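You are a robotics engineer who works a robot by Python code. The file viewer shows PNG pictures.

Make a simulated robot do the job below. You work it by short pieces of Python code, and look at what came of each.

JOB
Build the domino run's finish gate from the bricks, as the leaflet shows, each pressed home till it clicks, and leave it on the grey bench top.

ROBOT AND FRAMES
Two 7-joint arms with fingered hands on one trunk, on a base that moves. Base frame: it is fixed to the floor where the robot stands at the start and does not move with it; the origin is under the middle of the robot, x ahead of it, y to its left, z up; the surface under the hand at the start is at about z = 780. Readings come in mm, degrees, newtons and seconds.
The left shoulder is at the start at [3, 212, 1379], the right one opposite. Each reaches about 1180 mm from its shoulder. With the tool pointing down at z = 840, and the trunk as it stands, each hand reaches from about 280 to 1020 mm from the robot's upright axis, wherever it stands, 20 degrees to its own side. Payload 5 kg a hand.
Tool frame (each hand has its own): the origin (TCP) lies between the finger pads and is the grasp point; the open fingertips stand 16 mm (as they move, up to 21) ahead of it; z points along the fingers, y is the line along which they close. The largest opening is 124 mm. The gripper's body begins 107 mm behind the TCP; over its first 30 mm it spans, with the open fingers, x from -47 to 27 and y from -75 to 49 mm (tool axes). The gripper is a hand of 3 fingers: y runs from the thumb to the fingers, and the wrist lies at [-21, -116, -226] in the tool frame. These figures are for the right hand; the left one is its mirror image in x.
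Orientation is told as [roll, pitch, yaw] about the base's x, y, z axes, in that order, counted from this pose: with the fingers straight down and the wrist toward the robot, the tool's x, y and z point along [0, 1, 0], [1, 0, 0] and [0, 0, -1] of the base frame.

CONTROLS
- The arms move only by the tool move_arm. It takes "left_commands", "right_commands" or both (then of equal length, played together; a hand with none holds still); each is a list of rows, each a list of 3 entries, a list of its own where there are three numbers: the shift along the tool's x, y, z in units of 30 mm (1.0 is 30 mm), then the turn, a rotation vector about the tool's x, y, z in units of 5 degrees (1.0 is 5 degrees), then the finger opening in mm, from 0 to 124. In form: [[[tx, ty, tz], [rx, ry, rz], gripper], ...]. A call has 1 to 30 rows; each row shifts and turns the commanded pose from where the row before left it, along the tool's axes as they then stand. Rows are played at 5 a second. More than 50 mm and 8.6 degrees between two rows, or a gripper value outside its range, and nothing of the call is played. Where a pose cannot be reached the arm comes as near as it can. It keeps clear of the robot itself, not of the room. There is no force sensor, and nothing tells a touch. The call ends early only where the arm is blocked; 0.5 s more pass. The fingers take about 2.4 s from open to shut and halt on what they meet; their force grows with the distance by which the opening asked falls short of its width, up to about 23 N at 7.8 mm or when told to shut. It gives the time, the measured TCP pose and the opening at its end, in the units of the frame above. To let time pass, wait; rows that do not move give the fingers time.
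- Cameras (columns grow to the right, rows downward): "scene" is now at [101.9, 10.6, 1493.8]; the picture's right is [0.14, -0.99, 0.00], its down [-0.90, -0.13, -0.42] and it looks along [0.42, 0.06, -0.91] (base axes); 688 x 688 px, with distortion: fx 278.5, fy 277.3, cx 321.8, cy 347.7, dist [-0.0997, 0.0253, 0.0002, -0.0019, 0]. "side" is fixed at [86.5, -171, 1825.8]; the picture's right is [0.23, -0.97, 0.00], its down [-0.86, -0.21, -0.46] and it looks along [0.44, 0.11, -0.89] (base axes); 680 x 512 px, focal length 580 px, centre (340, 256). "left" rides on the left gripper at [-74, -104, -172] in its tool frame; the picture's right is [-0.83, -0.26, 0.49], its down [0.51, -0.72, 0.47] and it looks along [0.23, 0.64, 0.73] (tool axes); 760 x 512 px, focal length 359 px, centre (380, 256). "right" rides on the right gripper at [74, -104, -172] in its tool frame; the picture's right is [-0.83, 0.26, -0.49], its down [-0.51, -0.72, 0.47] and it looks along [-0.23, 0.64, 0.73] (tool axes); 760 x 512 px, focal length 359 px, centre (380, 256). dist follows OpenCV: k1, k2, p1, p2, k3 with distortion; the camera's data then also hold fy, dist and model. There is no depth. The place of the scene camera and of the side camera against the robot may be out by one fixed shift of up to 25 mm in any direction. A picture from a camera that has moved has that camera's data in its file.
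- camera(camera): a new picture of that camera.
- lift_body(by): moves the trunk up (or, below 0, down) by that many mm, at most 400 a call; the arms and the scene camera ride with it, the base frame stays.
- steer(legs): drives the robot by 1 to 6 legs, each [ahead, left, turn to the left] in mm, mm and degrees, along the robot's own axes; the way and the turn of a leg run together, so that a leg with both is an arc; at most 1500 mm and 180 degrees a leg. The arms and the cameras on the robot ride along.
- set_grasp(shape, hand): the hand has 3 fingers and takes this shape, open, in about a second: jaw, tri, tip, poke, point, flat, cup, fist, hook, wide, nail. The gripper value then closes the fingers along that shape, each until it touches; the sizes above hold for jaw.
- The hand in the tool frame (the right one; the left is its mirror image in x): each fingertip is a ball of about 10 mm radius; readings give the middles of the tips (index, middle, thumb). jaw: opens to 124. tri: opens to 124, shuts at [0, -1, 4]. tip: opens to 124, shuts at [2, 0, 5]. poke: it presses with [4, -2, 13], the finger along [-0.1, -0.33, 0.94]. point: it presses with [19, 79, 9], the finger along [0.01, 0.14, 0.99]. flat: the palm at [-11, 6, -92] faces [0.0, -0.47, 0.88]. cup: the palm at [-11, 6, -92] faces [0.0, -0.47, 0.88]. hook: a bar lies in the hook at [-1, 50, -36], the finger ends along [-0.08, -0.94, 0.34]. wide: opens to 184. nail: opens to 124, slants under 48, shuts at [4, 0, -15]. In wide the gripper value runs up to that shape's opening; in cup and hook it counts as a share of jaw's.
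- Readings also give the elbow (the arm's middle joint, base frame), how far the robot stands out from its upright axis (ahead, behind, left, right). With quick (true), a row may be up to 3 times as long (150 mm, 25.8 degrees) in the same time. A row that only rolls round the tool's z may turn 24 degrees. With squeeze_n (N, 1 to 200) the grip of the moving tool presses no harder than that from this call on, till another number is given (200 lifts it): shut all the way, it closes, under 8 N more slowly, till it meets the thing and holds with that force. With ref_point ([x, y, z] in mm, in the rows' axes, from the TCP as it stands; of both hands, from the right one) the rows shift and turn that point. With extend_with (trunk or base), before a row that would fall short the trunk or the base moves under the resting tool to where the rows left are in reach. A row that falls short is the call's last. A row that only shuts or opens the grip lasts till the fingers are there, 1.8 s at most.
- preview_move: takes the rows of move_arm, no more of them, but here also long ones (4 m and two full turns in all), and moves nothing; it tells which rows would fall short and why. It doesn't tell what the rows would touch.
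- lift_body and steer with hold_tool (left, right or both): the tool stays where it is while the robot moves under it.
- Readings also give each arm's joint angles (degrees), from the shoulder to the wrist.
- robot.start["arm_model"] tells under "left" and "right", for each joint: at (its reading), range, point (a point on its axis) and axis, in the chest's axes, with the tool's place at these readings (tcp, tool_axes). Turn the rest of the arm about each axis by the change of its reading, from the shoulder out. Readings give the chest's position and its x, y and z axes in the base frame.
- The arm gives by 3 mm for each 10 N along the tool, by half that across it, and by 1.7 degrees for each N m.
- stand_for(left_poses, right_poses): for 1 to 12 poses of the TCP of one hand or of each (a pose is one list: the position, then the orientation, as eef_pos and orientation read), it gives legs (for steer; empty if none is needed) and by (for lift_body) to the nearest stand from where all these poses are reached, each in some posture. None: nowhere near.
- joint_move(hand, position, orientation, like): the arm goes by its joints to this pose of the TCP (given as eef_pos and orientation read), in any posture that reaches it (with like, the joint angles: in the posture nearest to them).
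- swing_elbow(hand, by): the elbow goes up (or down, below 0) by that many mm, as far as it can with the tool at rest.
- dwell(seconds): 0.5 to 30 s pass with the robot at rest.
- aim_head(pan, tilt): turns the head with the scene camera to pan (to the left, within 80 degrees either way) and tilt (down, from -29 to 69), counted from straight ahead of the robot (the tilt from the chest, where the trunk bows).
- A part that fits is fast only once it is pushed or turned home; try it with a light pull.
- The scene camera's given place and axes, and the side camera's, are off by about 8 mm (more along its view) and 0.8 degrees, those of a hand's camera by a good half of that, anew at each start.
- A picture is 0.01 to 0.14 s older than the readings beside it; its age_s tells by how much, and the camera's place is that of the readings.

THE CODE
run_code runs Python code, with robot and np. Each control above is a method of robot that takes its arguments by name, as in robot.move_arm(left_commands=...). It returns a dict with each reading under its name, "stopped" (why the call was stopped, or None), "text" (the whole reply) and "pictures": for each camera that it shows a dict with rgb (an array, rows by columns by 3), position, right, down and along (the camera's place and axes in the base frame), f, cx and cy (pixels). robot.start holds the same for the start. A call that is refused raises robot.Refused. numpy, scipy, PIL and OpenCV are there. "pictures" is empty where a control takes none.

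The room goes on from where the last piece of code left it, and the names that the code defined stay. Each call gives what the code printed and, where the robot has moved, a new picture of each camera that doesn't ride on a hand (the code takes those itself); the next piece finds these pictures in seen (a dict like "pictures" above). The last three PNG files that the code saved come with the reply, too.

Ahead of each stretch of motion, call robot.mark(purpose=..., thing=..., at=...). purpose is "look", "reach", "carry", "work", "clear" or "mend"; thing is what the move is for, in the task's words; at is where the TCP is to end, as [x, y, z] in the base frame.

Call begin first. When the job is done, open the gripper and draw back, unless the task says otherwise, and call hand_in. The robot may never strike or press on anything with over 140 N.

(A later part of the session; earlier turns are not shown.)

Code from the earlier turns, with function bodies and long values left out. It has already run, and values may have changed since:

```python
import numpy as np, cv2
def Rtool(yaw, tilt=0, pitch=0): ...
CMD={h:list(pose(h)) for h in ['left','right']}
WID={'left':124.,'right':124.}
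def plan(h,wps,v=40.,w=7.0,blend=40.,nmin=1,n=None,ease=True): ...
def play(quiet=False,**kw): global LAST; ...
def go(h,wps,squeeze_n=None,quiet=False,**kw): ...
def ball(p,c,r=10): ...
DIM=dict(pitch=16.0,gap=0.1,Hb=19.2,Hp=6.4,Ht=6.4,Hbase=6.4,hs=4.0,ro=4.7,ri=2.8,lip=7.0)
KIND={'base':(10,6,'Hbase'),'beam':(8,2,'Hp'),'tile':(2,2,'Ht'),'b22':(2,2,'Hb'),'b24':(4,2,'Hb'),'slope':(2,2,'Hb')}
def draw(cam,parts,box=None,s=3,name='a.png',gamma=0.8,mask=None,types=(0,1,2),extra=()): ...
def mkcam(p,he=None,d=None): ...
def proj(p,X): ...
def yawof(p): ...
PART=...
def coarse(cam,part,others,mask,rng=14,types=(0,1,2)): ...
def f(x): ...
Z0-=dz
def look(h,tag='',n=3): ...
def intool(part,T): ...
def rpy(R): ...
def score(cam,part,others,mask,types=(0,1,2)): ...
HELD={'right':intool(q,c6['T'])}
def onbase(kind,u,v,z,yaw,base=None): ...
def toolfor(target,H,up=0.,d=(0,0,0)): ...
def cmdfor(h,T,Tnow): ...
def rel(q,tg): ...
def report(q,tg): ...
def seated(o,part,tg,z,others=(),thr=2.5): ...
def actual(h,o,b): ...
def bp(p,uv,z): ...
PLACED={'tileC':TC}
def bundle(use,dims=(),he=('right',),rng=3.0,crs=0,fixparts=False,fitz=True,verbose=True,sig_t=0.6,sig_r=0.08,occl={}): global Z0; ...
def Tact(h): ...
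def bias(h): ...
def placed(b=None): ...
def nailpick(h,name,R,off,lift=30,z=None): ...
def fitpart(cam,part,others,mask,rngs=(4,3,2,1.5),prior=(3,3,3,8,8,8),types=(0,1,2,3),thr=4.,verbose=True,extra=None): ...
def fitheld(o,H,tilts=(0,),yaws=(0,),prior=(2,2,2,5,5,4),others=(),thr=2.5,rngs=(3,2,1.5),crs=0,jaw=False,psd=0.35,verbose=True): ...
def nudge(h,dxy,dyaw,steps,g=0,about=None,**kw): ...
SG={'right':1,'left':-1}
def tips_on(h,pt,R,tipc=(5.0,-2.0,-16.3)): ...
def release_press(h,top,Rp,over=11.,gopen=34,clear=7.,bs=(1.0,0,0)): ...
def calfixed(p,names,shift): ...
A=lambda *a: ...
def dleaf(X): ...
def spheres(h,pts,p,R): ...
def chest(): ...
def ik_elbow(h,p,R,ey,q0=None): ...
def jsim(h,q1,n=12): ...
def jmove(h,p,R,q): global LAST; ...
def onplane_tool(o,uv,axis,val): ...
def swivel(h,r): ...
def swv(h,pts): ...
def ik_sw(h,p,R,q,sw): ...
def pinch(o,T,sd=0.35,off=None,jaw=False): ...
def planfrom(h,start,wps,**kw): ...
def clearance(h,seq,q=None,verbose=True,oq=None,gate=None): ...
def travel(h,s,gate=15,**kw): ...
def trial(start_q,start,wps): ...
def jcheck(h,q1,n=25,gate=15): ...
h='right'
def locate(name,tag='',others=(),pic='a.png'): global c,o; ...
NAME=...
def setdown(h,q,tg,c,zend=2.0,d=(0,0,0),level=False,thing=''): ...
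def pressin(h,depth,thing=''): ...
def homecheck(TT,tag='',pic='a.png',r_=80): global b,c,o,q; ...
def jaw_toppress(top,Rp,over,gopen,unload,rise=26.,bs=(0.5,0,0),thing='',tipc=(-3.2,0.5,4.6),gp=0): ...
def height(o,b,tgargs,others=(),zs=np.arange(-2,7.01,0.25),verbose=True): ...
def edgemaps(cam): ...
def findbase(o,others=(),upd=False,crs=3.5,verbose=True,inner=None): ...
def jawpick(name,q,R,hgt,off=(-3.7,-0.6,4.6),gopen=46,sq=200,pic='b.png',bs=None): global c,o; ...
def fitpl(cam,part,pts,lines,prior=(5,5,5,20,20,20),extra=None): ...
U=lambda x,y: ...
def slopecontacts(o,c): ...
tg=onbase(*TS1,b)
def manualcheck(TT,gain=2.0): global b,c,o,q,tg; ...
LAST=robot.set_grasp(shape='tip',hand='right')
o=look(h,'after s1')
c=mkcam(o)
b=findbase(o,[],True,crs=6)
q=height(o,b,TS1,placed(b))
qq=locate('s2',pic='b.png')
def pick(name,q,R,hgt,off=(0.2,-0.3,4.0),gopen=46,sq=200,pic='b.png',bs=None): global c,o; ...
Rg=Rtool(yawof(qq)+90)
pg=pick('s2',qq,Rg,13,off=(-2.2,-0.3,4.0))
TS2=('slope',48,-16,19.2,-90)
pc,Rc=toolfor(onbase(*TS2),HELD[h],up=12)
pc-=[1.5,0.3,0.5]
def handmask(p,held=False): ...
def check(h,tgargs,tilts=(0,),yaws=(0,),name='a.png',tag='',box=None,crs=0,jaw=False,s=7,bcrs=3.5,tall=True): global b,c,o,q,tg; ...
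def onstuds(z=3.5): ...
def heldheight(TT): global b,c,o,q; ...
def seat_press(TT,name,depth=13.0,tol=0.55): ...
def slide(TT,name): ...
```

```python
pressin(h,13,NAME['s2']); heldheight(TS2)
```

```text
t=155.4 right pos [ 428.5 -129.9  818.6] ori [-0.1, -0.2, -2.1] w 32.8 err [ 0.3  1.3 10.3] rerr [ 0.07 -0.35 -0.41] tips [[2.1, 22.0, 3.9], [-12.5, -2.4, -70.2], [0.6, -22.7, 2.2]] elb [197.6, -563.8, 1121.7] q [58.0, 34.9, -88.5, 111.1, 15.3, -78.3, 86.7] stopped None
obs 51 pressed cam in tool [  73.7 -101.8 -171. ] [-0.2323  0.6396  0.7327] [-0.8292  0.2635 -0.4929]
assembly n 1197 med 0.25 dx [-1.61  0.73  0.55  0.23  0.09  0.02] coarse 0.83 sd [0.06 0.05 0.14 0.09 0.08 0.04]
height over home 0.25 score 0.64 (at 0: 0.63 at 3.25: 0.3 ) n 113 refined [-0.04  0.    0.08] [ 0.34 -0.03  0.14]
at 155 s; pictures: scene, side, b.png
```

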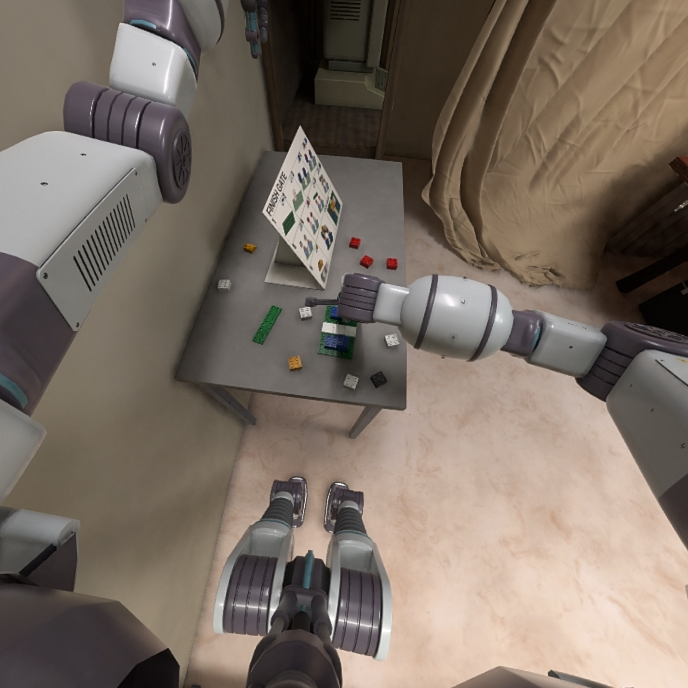

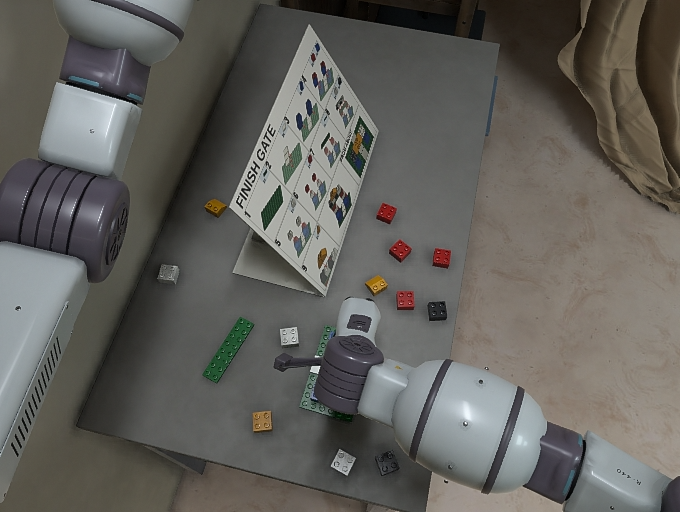

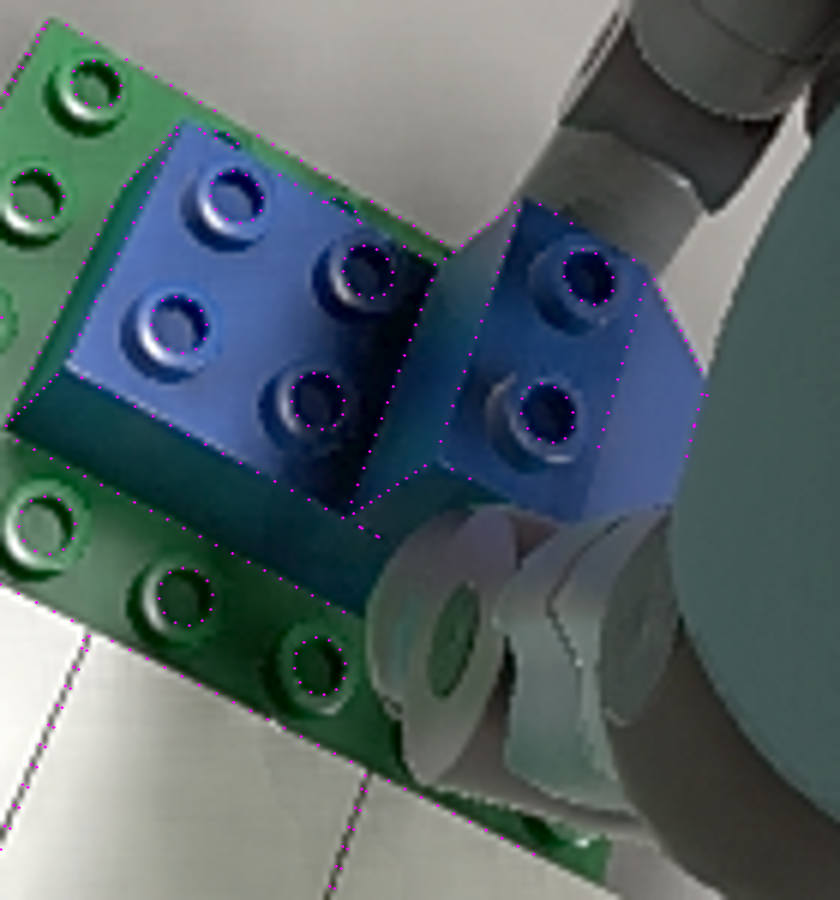

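```python
PLACED['s2']=TS2
def release(name,unload=10.5,g=44):
    p0,R1=CMD[h]; robot.mark(purpose='clear',thing=NAME[name],at=(p0+[0,0,unload]).tolist())
    play(right=[(p0+[0,0,0.55*unload],R1,WID[h]),(p0+[0,0,unload],R1,WID[h]),(p0+[0,0,unload],R1,g)],quiet=True)
def topz(): return max([Z0+24]+[p_['t'][2]+DIM[KIND[p_['kind']][2]]+4.3 for p_ in placed()])
def fetch(name,R,hgt=13.,off=(0.8,-0.3,4.0),gopen=46,via=(),sq=200,gate=15):
    """from the place just let go to the grasp of the next part, in one path; picture; shut"""
    global o,c
    off=np.array(off,float); pg=np.r_[PART[name]['t'][:2],Z0+hgt]-R@off-np.array([0.8,0,0.6]); p0=CMD[h][0]; zc=max(topz()+16+14,p0[2]+28)
    robot.mark(purpose='reach',thing=NAME[name],at=pg.tolist())
    d=pg[:2]-p0[:2]; d=d/np.linalg.norm(d)
    wps=[(np.r_[p0[:2],zc+8],None,gopen)]+list(via)+[(np.r_[pg[:2]-8*d,max(pg[2]+62,0.5*(zc+pg[2]+62))],R,gopen),(pg+[0,0,30],R,gopen)]
    s=plan(h,wps,v=40,w=8,blend=20); s=s[:-1]+planfrom(h,s[-2],[(pg+[0,0,25],R,gopen),(pg,R,gopen)],v=12,blend=4)
    travel(h,s,gate=gate,quiet=True)
    return close_on(name,R,hgt,off,gopen,sq)
def close_on(name,R,hgt,off,gopen,sq=200):
    global o,c
    off=np.array(off,float); pg=CMD[h][0].copy()
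    o=look(h,'at '+name); c=mkcam(o); T=c['T']; q=dict(PART[name]); s_=coarse(c,q,[],o['mask'],5)
    if s_ is not None: q['t']=bp(c,proj(c,q['t'])+s_,q['t'][2])
    q=fitpart(c,q,[],o['mask'],prior=(3,3,0.6,.15,.15,2),rngs=(2.5,2,1.5))
    e=q['t']+[0,0,hgt]-(T[0]+T[1]@off); print('grasp error',e.round(1))
    if np.abs(e).max()>4: draw(c,[q],(280,220,480,440),4,'a.png',mask=o['mask']); raise RuntimeError('look first')
    e=np.where(np.abs(e)>0.9,e,0); pg=pg+e
    play(right=[(pg,R,gopen-8),(pg,R,0)],squeeze_n=sq)
    Hn=intool(q,(T[0]+e,T[1])); tp=np.array(LAST['right_fingertips']); j=np.argmax(np.abs(Hn['R'][1])); n=Hn['R'][:,j]*np.sign(Hn['R'][1,j])
    mid=0.5*(tp[0]+tp[2]); Hn['t']=Hn['t']+n*((mid-Hn['t'])@n+0.4)+[0.6,0,-1.0]; HELD[h]=Hn; print('held',Hn['t'].round(1))
    if LAST['right_width']<20: raise RuntimeError('nothing in the grip?')
    return pg
def carry(name,TT,d=(0,0,0),up=12,via=(),gate=15,**kw):
    pg=CMD[h][0]; pc,Rc=toolfor(onbase(*TT),HELD[h],up=up,d=d); pc-=[0.5,0,0.6]; drop=HELD[h]['t'][2]
    zc=max(topz()+drop+16,pc[2]+24,pg[2]+50); dd=pc[:2]-pg[:2]; dd/=np.linalg.norm(dd)
    robot.mark(purpose='carry',thing=NAME[name],at=pc.tolist())
    wps=[(np.r_[pg[:2],pg[2]+48],None,0)]+list(via)+[(np.r_[pc[:2]-45*dd,zc+4],Rc,0),(np.r_[pc[:2],zc],Rc,0),(pc+[0,0,10],Rc,0)]
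    s=plan(h,wps,v=36,w=8,blend=16); s+=[(pc+[0,0,z],Rc,0) for z in (5,1.5,0)]
    travel(h,s,gate=gate)
    check(h,TT,**{**dict(tilts=(-5,0,5),yaws=(-2,2),crs=4,bcrs=4),**kw})
release('s2')
pg=fetch('r1',Rtool(yawof(PART['r1'])))
TR1=('b22',48,16,19.2,0)
carry('r1',TR1,d=(0,3,0))
```

```text
right 12 rows, ik True {'wall': (340, 'cam', 0), 'leaf': (100, 'tip', 0), 'other': (237, 'cam', 1)} end q [ 64.  40. -89.  96.  28. -51.  63.] elbow [ 202. -600. 1167.] swivel 86
obs 52 at r1 cam in tool [  74.1 -104.2 -172.4] [-0.2327  0.6433  0.7293] [-0.8289  0.2612 -0.4947]
fit b22 n 184 med 0.21 dx [-0.42 -0.05  0.02  0.02 -0.07  0.1 ] sd [0.27 0.1  0.37 0.13 0.14 0.18]
grasp error [ 0.   1.  -0.9]
t=161.5 right pos [ 546.1 -206.6  797.2] ori [-0.1, 0.4, 13.0] w 31.4 err [-0.4 -0.1  1.8] rerr [-0.19  0.37 -0.35] tips [[2.5, 21.4, 4.0], [-12.6, -3.7, -66.9], [-0.5, -23.6, 2.6]] elb [205.1, -600.2, 1167.4] q [63.7, 39.5, -88.9, 95.5, 27.9, -51.5, 63.2] stopped None
held [ 1.4 -0.6 16.9]
right 11 rows, ik True {'wall': (305, 'cam', 10), 'leaf': (74, 'tip', 10), 'other': (216, 'cam', 6)} end q [ 59.  31. -88. 110.  17. -82.  88.] elbow [ 214. -539. 1121.] swivel 74
t=164.7 right pos [431.2 -99.2 833.7] ori [-0.4, 0.7, -3.3] w 31.4 err [-0.1 -1.   0.8] rerr [-0.18  0.28 -0.3 ] tips [[2.5, 21.4, 4.0], [-12.0, -1.4, -71.0], [-0.5, -23.6, 2.6]] elb [218.1, -539.5, 1119.5] q [59.9, 31.1, -88.5, 110.5, 17.6, -82.6, 87.9] stopped None
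obs 53  cam in tool [  74.8 -103.5 -171.4] [-0.2337  0.6417  0.7305] [-0.8279  0.2627 -0.4956]
held [ 0.9 -0.8 14.8] score 1.08
assembly n 908 med 0.19 dx [-0.39 -2.04  0.78  0.04  0.05  0.1 ] coarse 0.75 sd [0.07 0.09 0.2  0.11 0.1  0.05]
OFFSET (base axes) [-0.28  3.53 13.26] turn [-0.6   1.4   0.45]
at 165 s; pictures: scene, side, a.png
```

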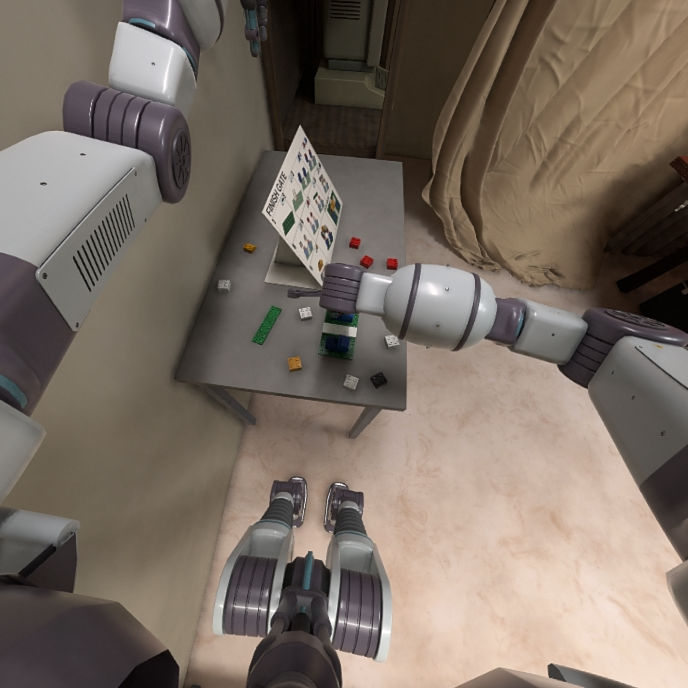

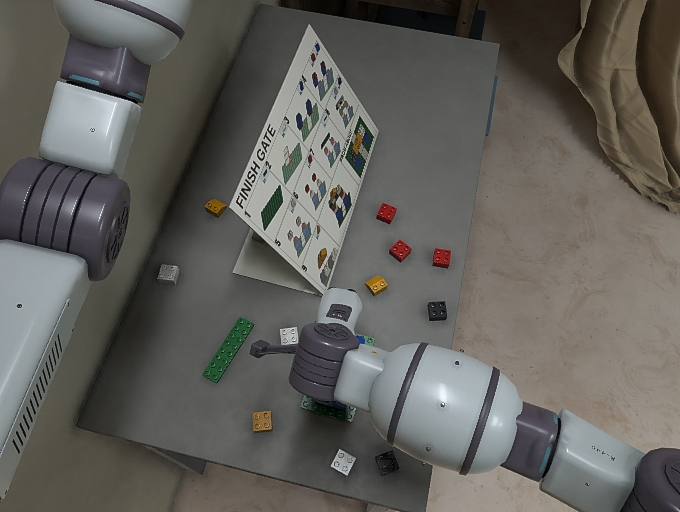

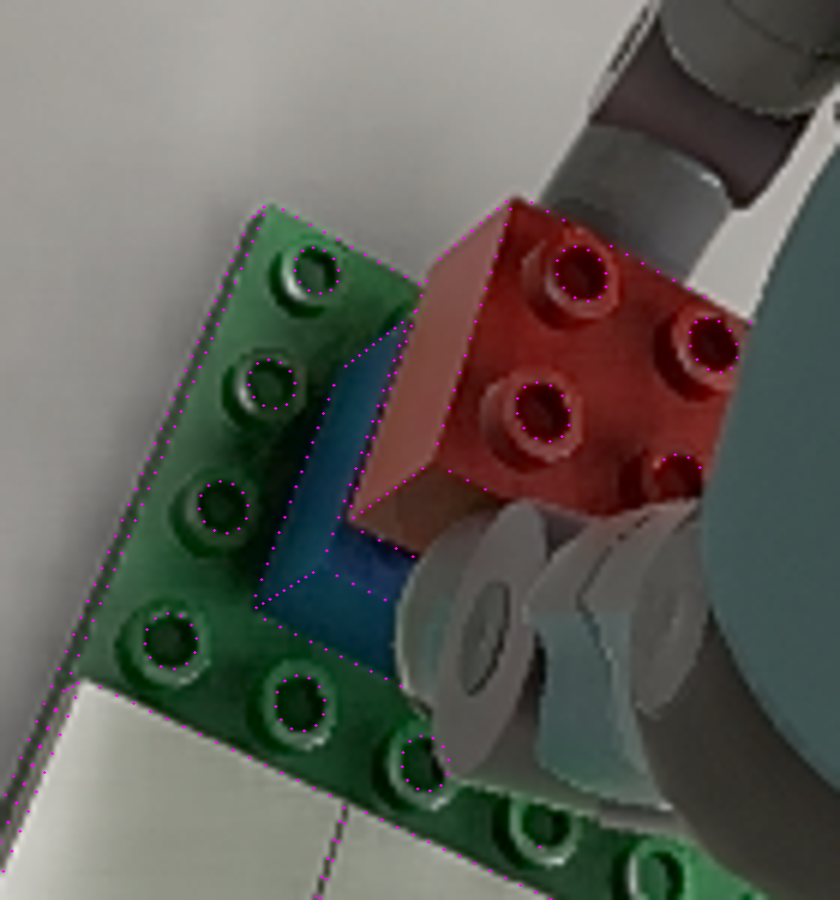

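```python
setdown(h,q,tg,c,1.8,d=(-0.35,0.55,0),level=True,thing=NAME['r1'])
seat_press(TR1,'r1',tol=0.9)
```

```text
t=166.4 right pos [ 431.1 -100.4  824.6] ori [0.2, -0.8, -3.8] w 31.4 err [0.2 0.9 3.2] rerr [-0.27  0.15 -0.35] tips [[2.5, 21.4, 4.0], [-12.0, -1.4, -71.0], [-0.5, -23.6, 2.6]] elb [212.8, -541.8, 1116.6] q [58.6, 31.5, -88.7, 110.2, 14.9, -81.5, 89.1] stopped None
obs 54  cam in tool [  73.  -103.5 -171. ] [-0.2306  0.6417  0.7315] [-0.8305  0.2619 -0.4915]
held [ 0.9 -0.9 14.5] score 1.14
assembly n 868 med 0.18 dx [0.86 1.42 0.54 0.08 0.04 0.2 ] coarse 0.79 sd [0.07 0.08 0.19 0.11 0.1  0.05]
OFFSET (base axes) [-0.85  0.26  4.45] turn [-0.18  0.07 -0.32]
along the ray at 3.5 : [-0.33 -0.14  3.5 ]
t=167.8 right pos [ 431.6 -100.8  818.6] ori [0.6, -1.2, -3.7] w 32.7 err [ 0.7  0.5 10.2] rerr [ 0.1  -0.27 -0.25] tips [[2.5, 21.4, 4.0], [-12.0, -1.4, -71.0], [-0.5, -23.6, 2.6]] elb [207.2, -540.5, 1111.6] q [58.4, 31.4, -89.2, 109.6, 14.1, -80.5, 89.7] stopped None
obs 55 pressed cam in tool [  73.9 -103.3 -170.9] [-0.231   0.6419  0.7312] [-0.831   0.261  -0.4914]
assembly n 818 med 0.19 dx [ 0.45 -0.25  0.12  0.12  0.02  0.09] coarse 0.79 sd [0.07 0.08 0.19 0.11 0.1  0.05]
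height over home -0.25 score 0.71 (at 0: 0.7 at 3.25: 0.31 ) n 121 refined [ 0.04 -0.03 -0.18] [-0.25 -0.14 -0.1 ]
at 168 s; pictures: scene, side, a.png, b.png
```

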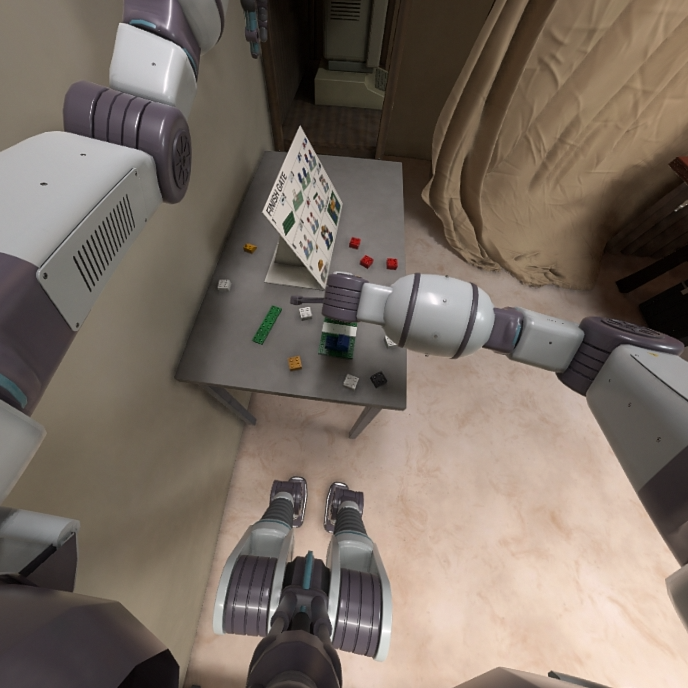

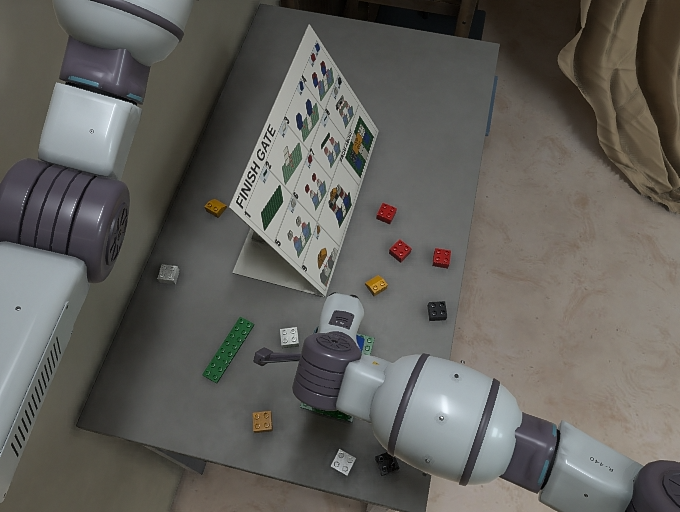

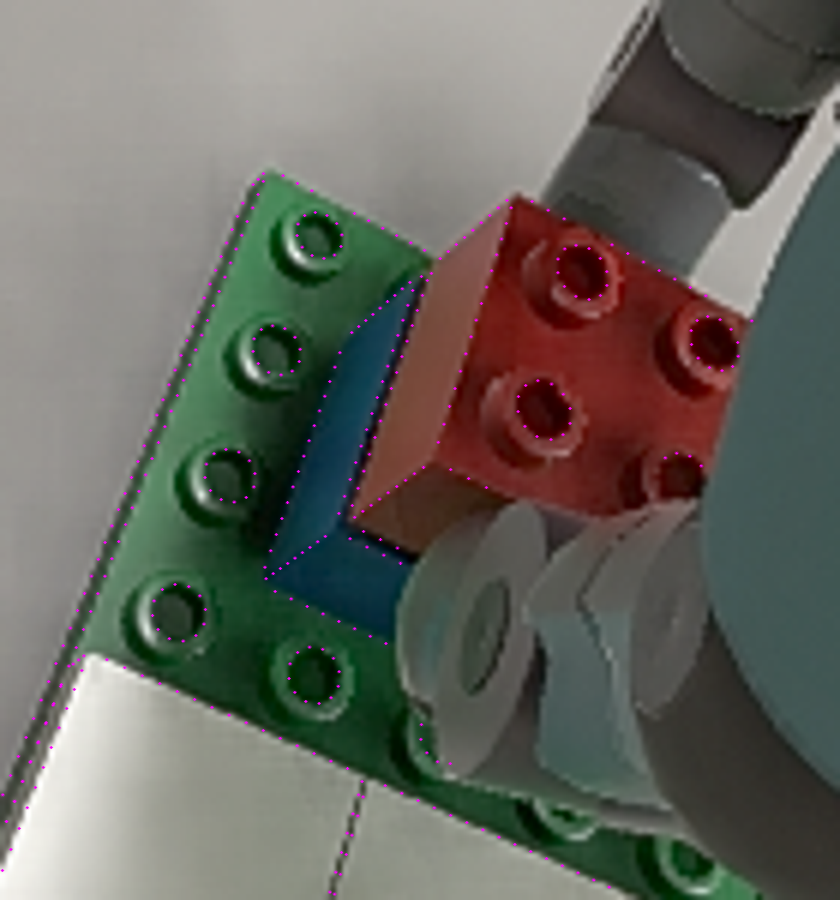

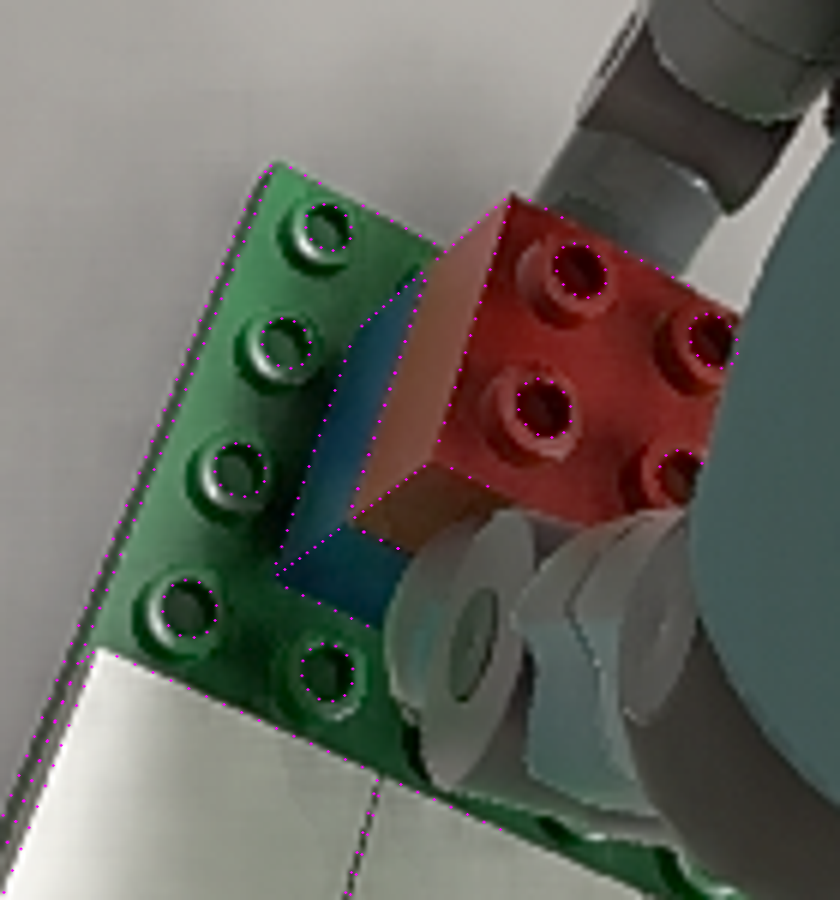

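```python
PLACED['r1']=TR1
release('r1')
pg=fetch('r2',Rtool(yawof(PART['r2'])))
TR2=('b22',-48,16,19.2,0)
carry('r2',TR2,d=(0,3,0))
```

```text
right 15 rows, ik True {'wall': (309, 'cam', 0), 'leaf': (75, 'cam', 14), 'other': (215, 'cam', 1)} end q [ 63.  21. -80.  74.  22. -77.  92.] elbow [ 257. -465. 1127.] swivel 74
obs 56 at r2 cam in tool [  74.2 -103.1 -173.3] [-0.2289  0.6415  0.7322] [-0.8307  0.2632 -0.4904]
fit b22 n 172 med 0.17 dx [ 0.04 -0.15  0.1  -0.01 -0.08 -0.04] sd [0.14 0.24 0.37 0.14 0.14 0.23]
grasp error [-0.2  1.2 -1.2]
t=174.5 right pos [ 649.6 -177.5  794.2] ori [-0.2, -0.2, -30.1] w 30.9 err [ 0.  -0.4 -0. ] rerr [-0.27 -0.07 -0.33] tips [[1.5, 22.2, 4.4], [-11.9, -4.7, -68.2], [0.1, -24.1, 2.6]] elb [259.1, -461.1, 1128.1] q [62.8, 21.3, -80.4, 74.4, 22.2, -77.0, 91.7] stopped None
held [ 1.4 -0.6 16. ]
right 16 rows, ik True {'wall': (302, 'cam', 11), 'leaf': (82, 'cam', 0), 'other': (219, 'cam', 8)} end q [ 56.  33. -92. 121.  11. -90.  93.] elbow [ 191. -550. 1100.] swivel 71
t=178.1 right pos [335.3 -95.4 834.3] ori [-0.7, -0.3, -2.9] w 30.0 err [-0.8 -0.5  2.3] rerr [-0.3  -0.1  -0.49] tips [[2.9, 22.2, 4.6], [-12.1, -2.6, -70.6], [0.7, -22.7, 3.2]] elb [190.3, -547.6, 1099.2] q [55.8, 32.5, -92.1, 120.9, 10.9, -90.3, 93.3] stopped None
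obs 57  cam in tool [  73.5 -101.3 -170.5] [-0.2299  0.6392  0.7338] [-0.8304  0.2646 -0.4905]
held [ 2.2 -0.1 16.5] score 1.06
assembly n 845 med 0.15 dx [-0.21 -1.48  0.75 -0.06 -0.07 -0.29] coarse 0.76 sd [0.14 0.08 0.21 0.11 0.11 0.05]
OFFSET (base axes) [ 0.66  4.18 11.68] turn [0.02 1.82 1.17]
at 178 s; pictures: scene, side, a.png
```

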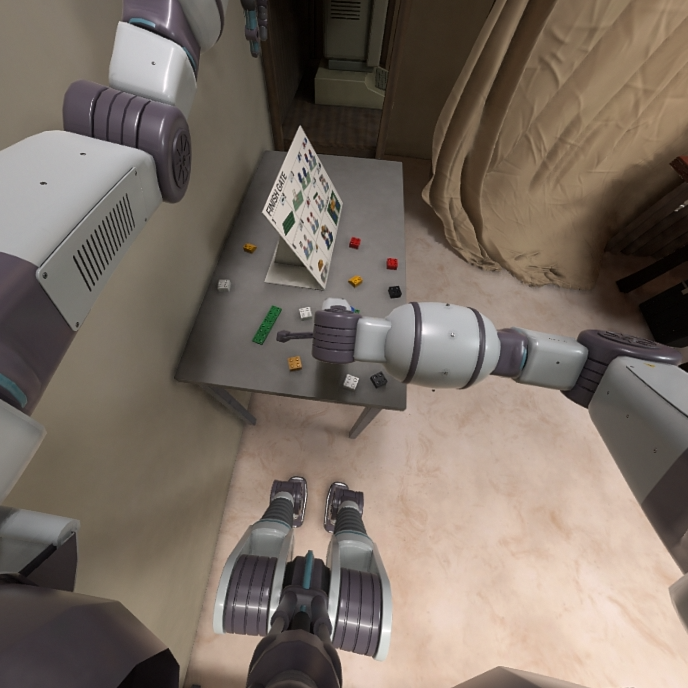

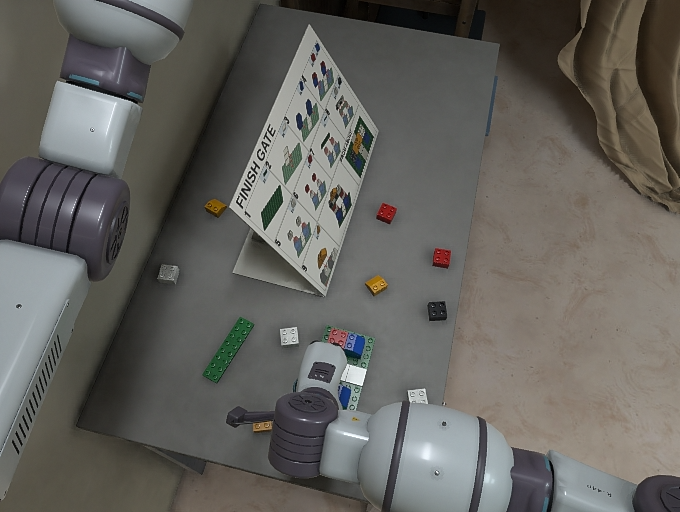

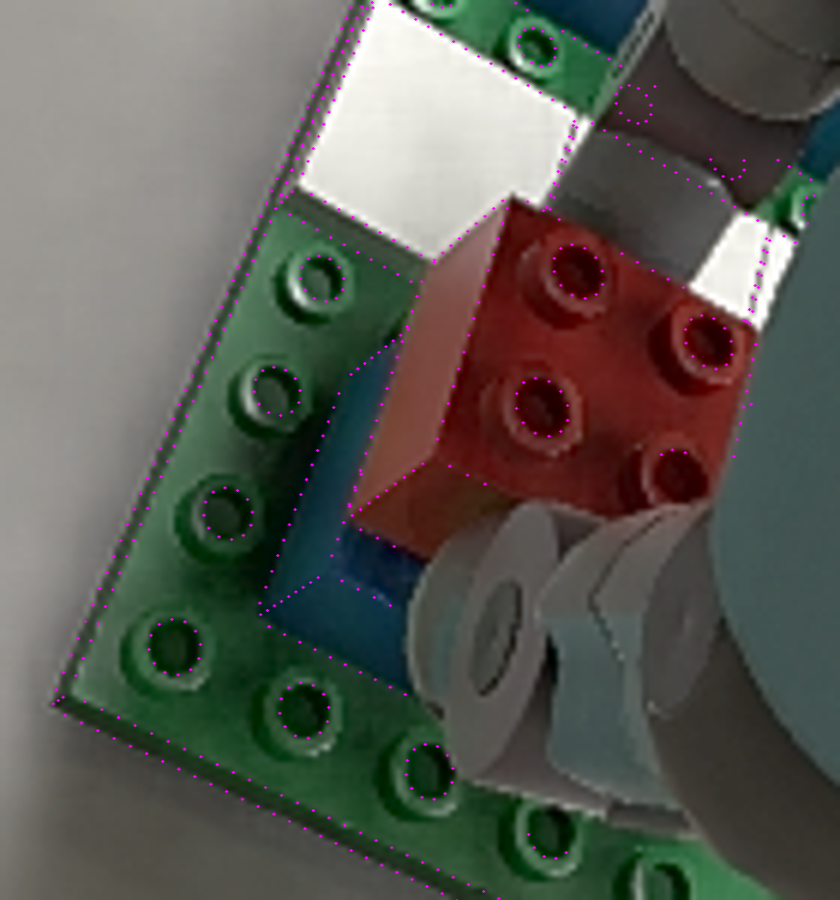

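```python
setdown(h,q,tg,c,1.8,d=(-0.2,0.5,0),level=True,thing=NAME['r2'])
seat_press(TR2,'r2',tol=0.9)
```

```text
t=179.6 right pos [334.7 -99.7 825.3] ori [-0.6, -2.1, -3.8] w 30.0 err [ 0.1 -1.1  3.2] rerr [-0.29 -0.07 -0.23] tips [[2.9, 22.2, 4.6], [-12.1, -2.6, -70.6], [0.7, -22.7, 3.2]] elb [185.5, -552.0, 1095.6] q [54.6, 32.6, -92.9, 120.7, 7.3, -90.7, 94.7] stopped None
obs 58  cam in tool [  76.  -103.7 -172. ] [-0.2309  0.6436  0.7297] [-0.8307  0.2602 -0.4922]
held [ 2.3 -0.1 16. ] score 1.05
assembly n 857 med 0.15 dx [ 0.07  1.27  0.68  0.02 -0.03 -0.08] coarse 0.78 sd [0.16 0.08 0.22 0.11 0.11 0.05]
OFFSET (base axes) [-0.34 -0.07  4.11] turn [-0.07 -0.38 -0.08]
along the ray at 3.5 : [ 0.02 -0.34  3.5 ]
t=181.0 right pos [334.5 -97.7 819.1] ori [-0.4, -2.5, -3.9] w 30.9 err [-0.1  0.9 10. ] rerr [-0.12 -0.48 -0.33] tips [[1.9, 23.2, 4.0], [-12.1, -2.6, -70.6], [0.5, -23.0, 2.3]] elb [188.0, -548.7, 1093.8] q [54.6, 32.4, -93.6, 120.1, 6.8, -90.0, 95.5] stopped None
obs 59 pressed cam in tool [  73.4 -101.6 -172.9] [-0.2319  0.6407  0.732 ] [-0.8306  0.2613 -0.4918]
assembly n 816 med 0.15 dx [ 0.64 -0.31  0.53 -0.06 -0.05 -0.06] coarse 0.8 sd [0.18 0.08 0.23 0.12 0.12 0.05]
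height over home 0.0 score 0.7 (at 0: 0.7 at 3.25: 0.35 ) n 128 refined [-0.01  0.03 -0.03] [-0.12  0.18  0.08]
at 181 s; pictures: scene, side, a.png, b.png
```

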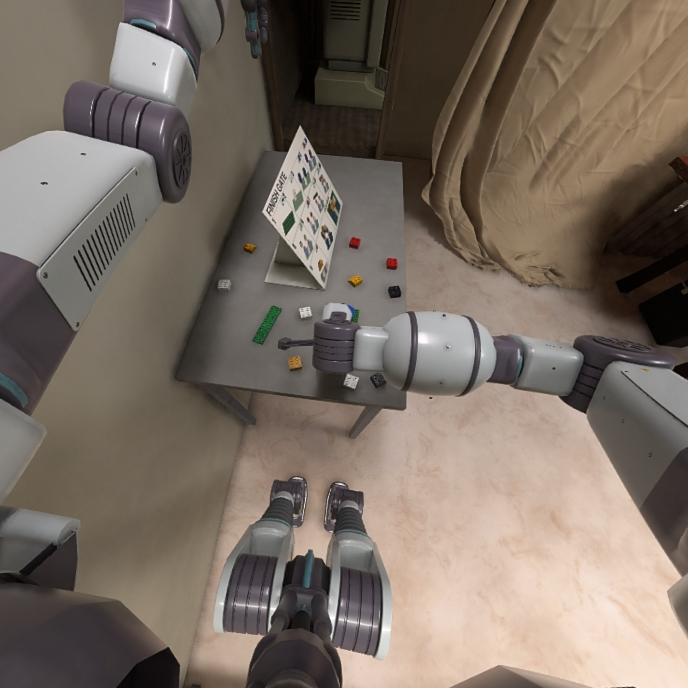

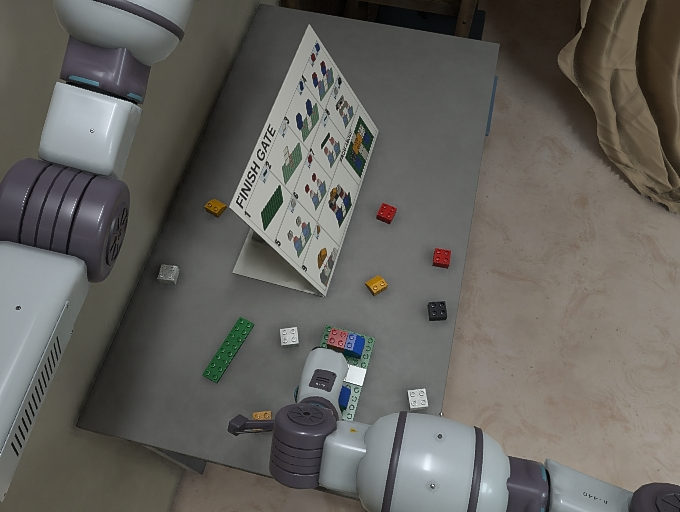

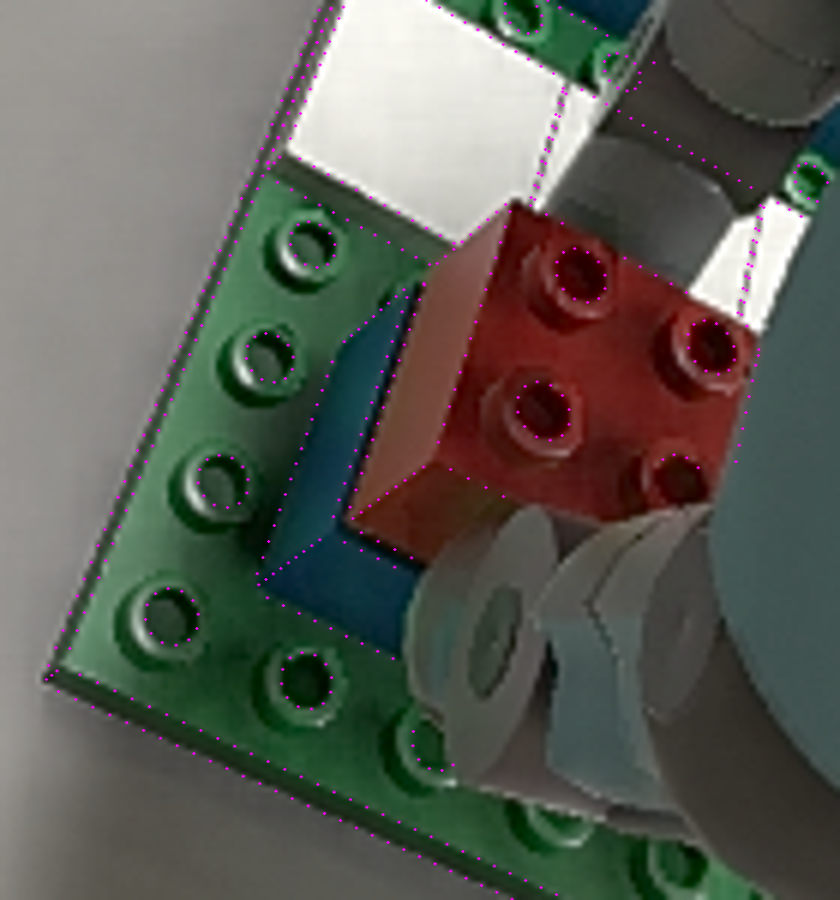

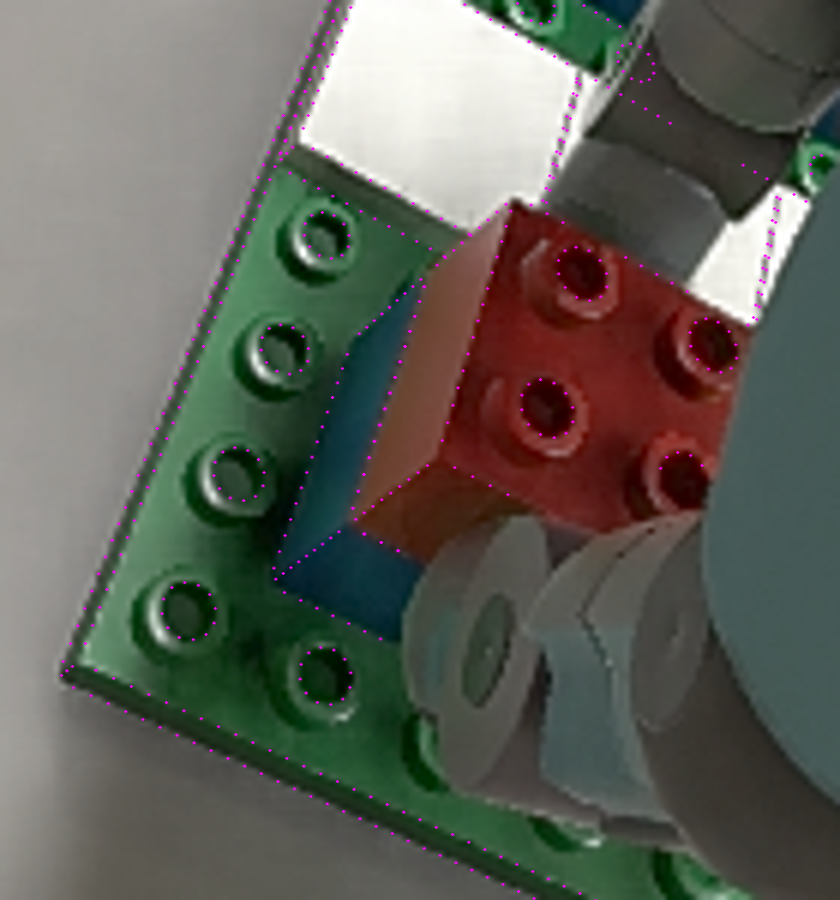

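```python
PLACED['r2']=TR2
release('r2')
pg=fetch('w3',Rtool(yawof(PART['w3'])))
TW3=('b22',-48,16,38.4,0)
carry('w3',TW3)
```

```text
right 12 rows, ik True {'wall': (269, 'cam', 8), 'leaf': (23, 'fing', 8), 'other': (204, 'cam', 4)} end q [ 62.  26. -94. 104.  18. -65.  73.] elbow [ 238. -497. 1120.] swivel 77
obs 60 at w3 cam in tool [  74.1 -101.8 -172.6] [-0.2307  0.6413  0.7318] [-0.8292  0.2637 -0.4927]
fit b22 n 174 med 0.16 dx [-0.76 -0.05  0.55 -0.02 -0.12 -0.19] sd [0.24 0.06 0.33 0.13 0.14 0.22]
grasp error [-0.8  1.3  0.3]
t=187.5 right pos [424.5 -11.9 797.3] ori [-0.3, 0.0, 20.8] w 25.1 err [ 1.  -1.1  1.9] rerr [-0.28 -0.11 -0.09] tips [[1.9, 23.3, 5.1], [-13.0, -3.8, -65.1], [0.3, -23.7, 3.0]] elb [235.7, -496.6, 1118.2] q [61.5, 25.5, -93.8, 103.8, 18.3, -65.5, 72.4] stopped None
held [ 1.7  0.2 15.7]
right 11 rows, ik True {'wall': (268, 'cam', 0), 'leaf': (24, 'fing', 0), 'other': (190, 'cam', 4)} end q [ 57.  33. -91. 123.  13. -91.  93.] elbow [ 195. -555. 1109.] swivel 71
t=190.2 right pos [335.8 -97.8 851.1] ori [-0.3, 0.0, -2.7] w 25.4 err [-0.1  0.6  0.2] rerr [-0.01 -0.15 -0.26] tips [[1.9, 23.3, 5.1], [-11.8, -3.3, -70.5], [-0.1, -22.2, 3.0]] elb [194.6, -556.4, 1112.7] q [57.1, 33.3, -91.5, 122.9, 12.5, -91.2, 92.9] stopped None
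obs 61  cam in tool [  73.8 -103.  -172.3] [-0.2299  0.6408  0.7325] [-0.8295  0.2644 -0.4918]
held [ 1.2  0.6 16.5] score 1.07
assembly n 1087 med 0.16 dx [-0.66  0.53  0.17 -0.05 -0.03 -0.03] coarse 0.77 sd [0.12 0.07 0.19 0.09 0.09 0.05]
OFFSET (base axes) [ 0.89 -0.59 10.79] turn [0.01 1.12 1.21]
at 190 s; pictures: scene, side, a.png
```

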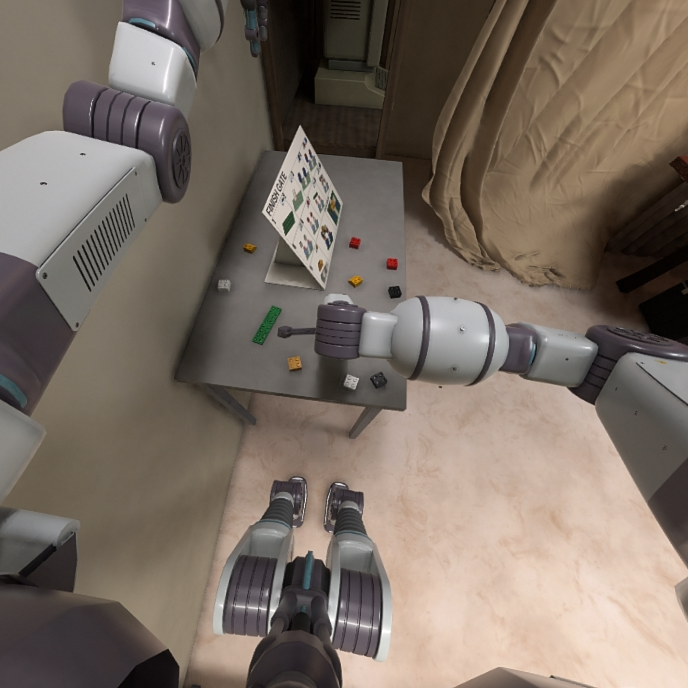

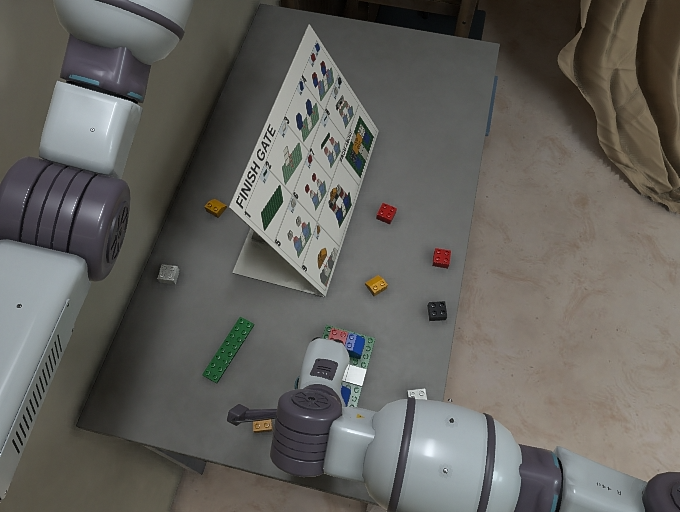

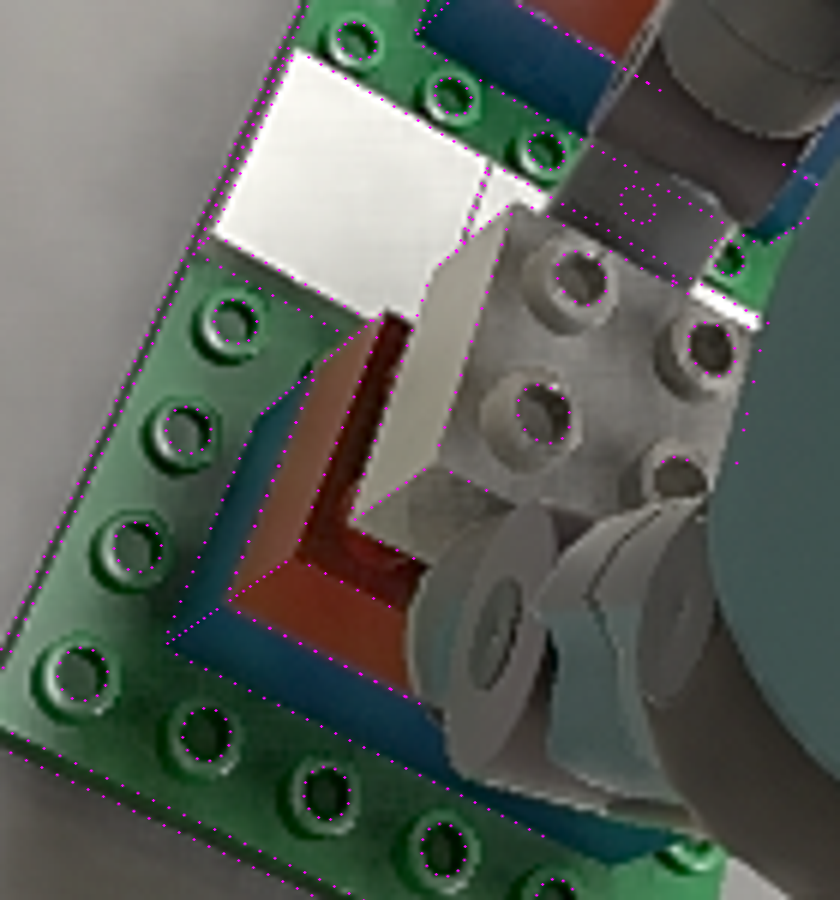

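```python
setdown(h,q,tg,c,1.8,d=(0,0.2,0),level=True,thing=NAME['w3'])
seat_press(TW3,'w3',tol=0.9)
```

```text
t=191.5 right pos [335.6 -96.2 844.3] ori [-0.3, -1.0, -3.6] w 25.4 err [0.9 1.4 2.4] rerr [-0.07 -0.03  0.05] tips [[1.9, 23.3, 5.1], [-11.8, -3.3, -70.5], [-0.1, -22.2, 3.0]] elb [194.9, -553.6, 1104.1] q [56.7, 32.9, -92.4, 122.5, 10.6, -91.4, 94.6] stopped None
obs 62  cam in tool [  71.4 -103.6 -171.8] [-0.229   0.6419  0.7317] [-0.8311  0.2625 -0.4903]
held [ 1.4  0.4 16.1] score 1.12
assembly n 1040 med 0.16 dx [ 0.85 -0.43  0.27 -0.16 -0.04 -0.15] coarse 0.78 sd [0.13 0.07 0.19 0.1  0.09 0.05]
OFFSET (base axes) [-0.36  0.27  4.12] turn [-0.06  0.62 -0.03]
along the ray at 3.5 : [-0.01  0.01  3.5 ]
t=193.0 right pos [335.2 -97.5 839.5] ori [0.0, -1.2, -3.6] w 25.8 err [ 0.5  0.1 10.6] rerr [ 0.22 -0.25  0.06] tips [[1.9, 23.3, 5.1], [-11.8, -3.3, -70.5], [-0.1, -22.2, 3.0]] elb [192.3, -552.7, 1102.8] q [56.2, 32.8, -92.4, 121.9, 9.9, -90.9, 94.6] stopped None
obs 63 pressed cam in tool [  73.3 -102.7 -172.6] [-0.2301  0.6422  0.7312] [-0.8308  0.2618 -0.4914]
assembly n 966 med 0.13 dx [ 0.29 -0.71  0.62 -0.08 -0.01  0.06] coarse 0.79 sd [0.14 0.08 0.21 0.11 0.1  0.05]
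height over home 0.25 score 0.77 (at 0: 0.77 at 3.25: 0.43 ) n 124 refined [0.04 0.06 0.12] [-0.14  0.05  0.09]
at 193 s; pictures: scene, side, a.png, b.png
```

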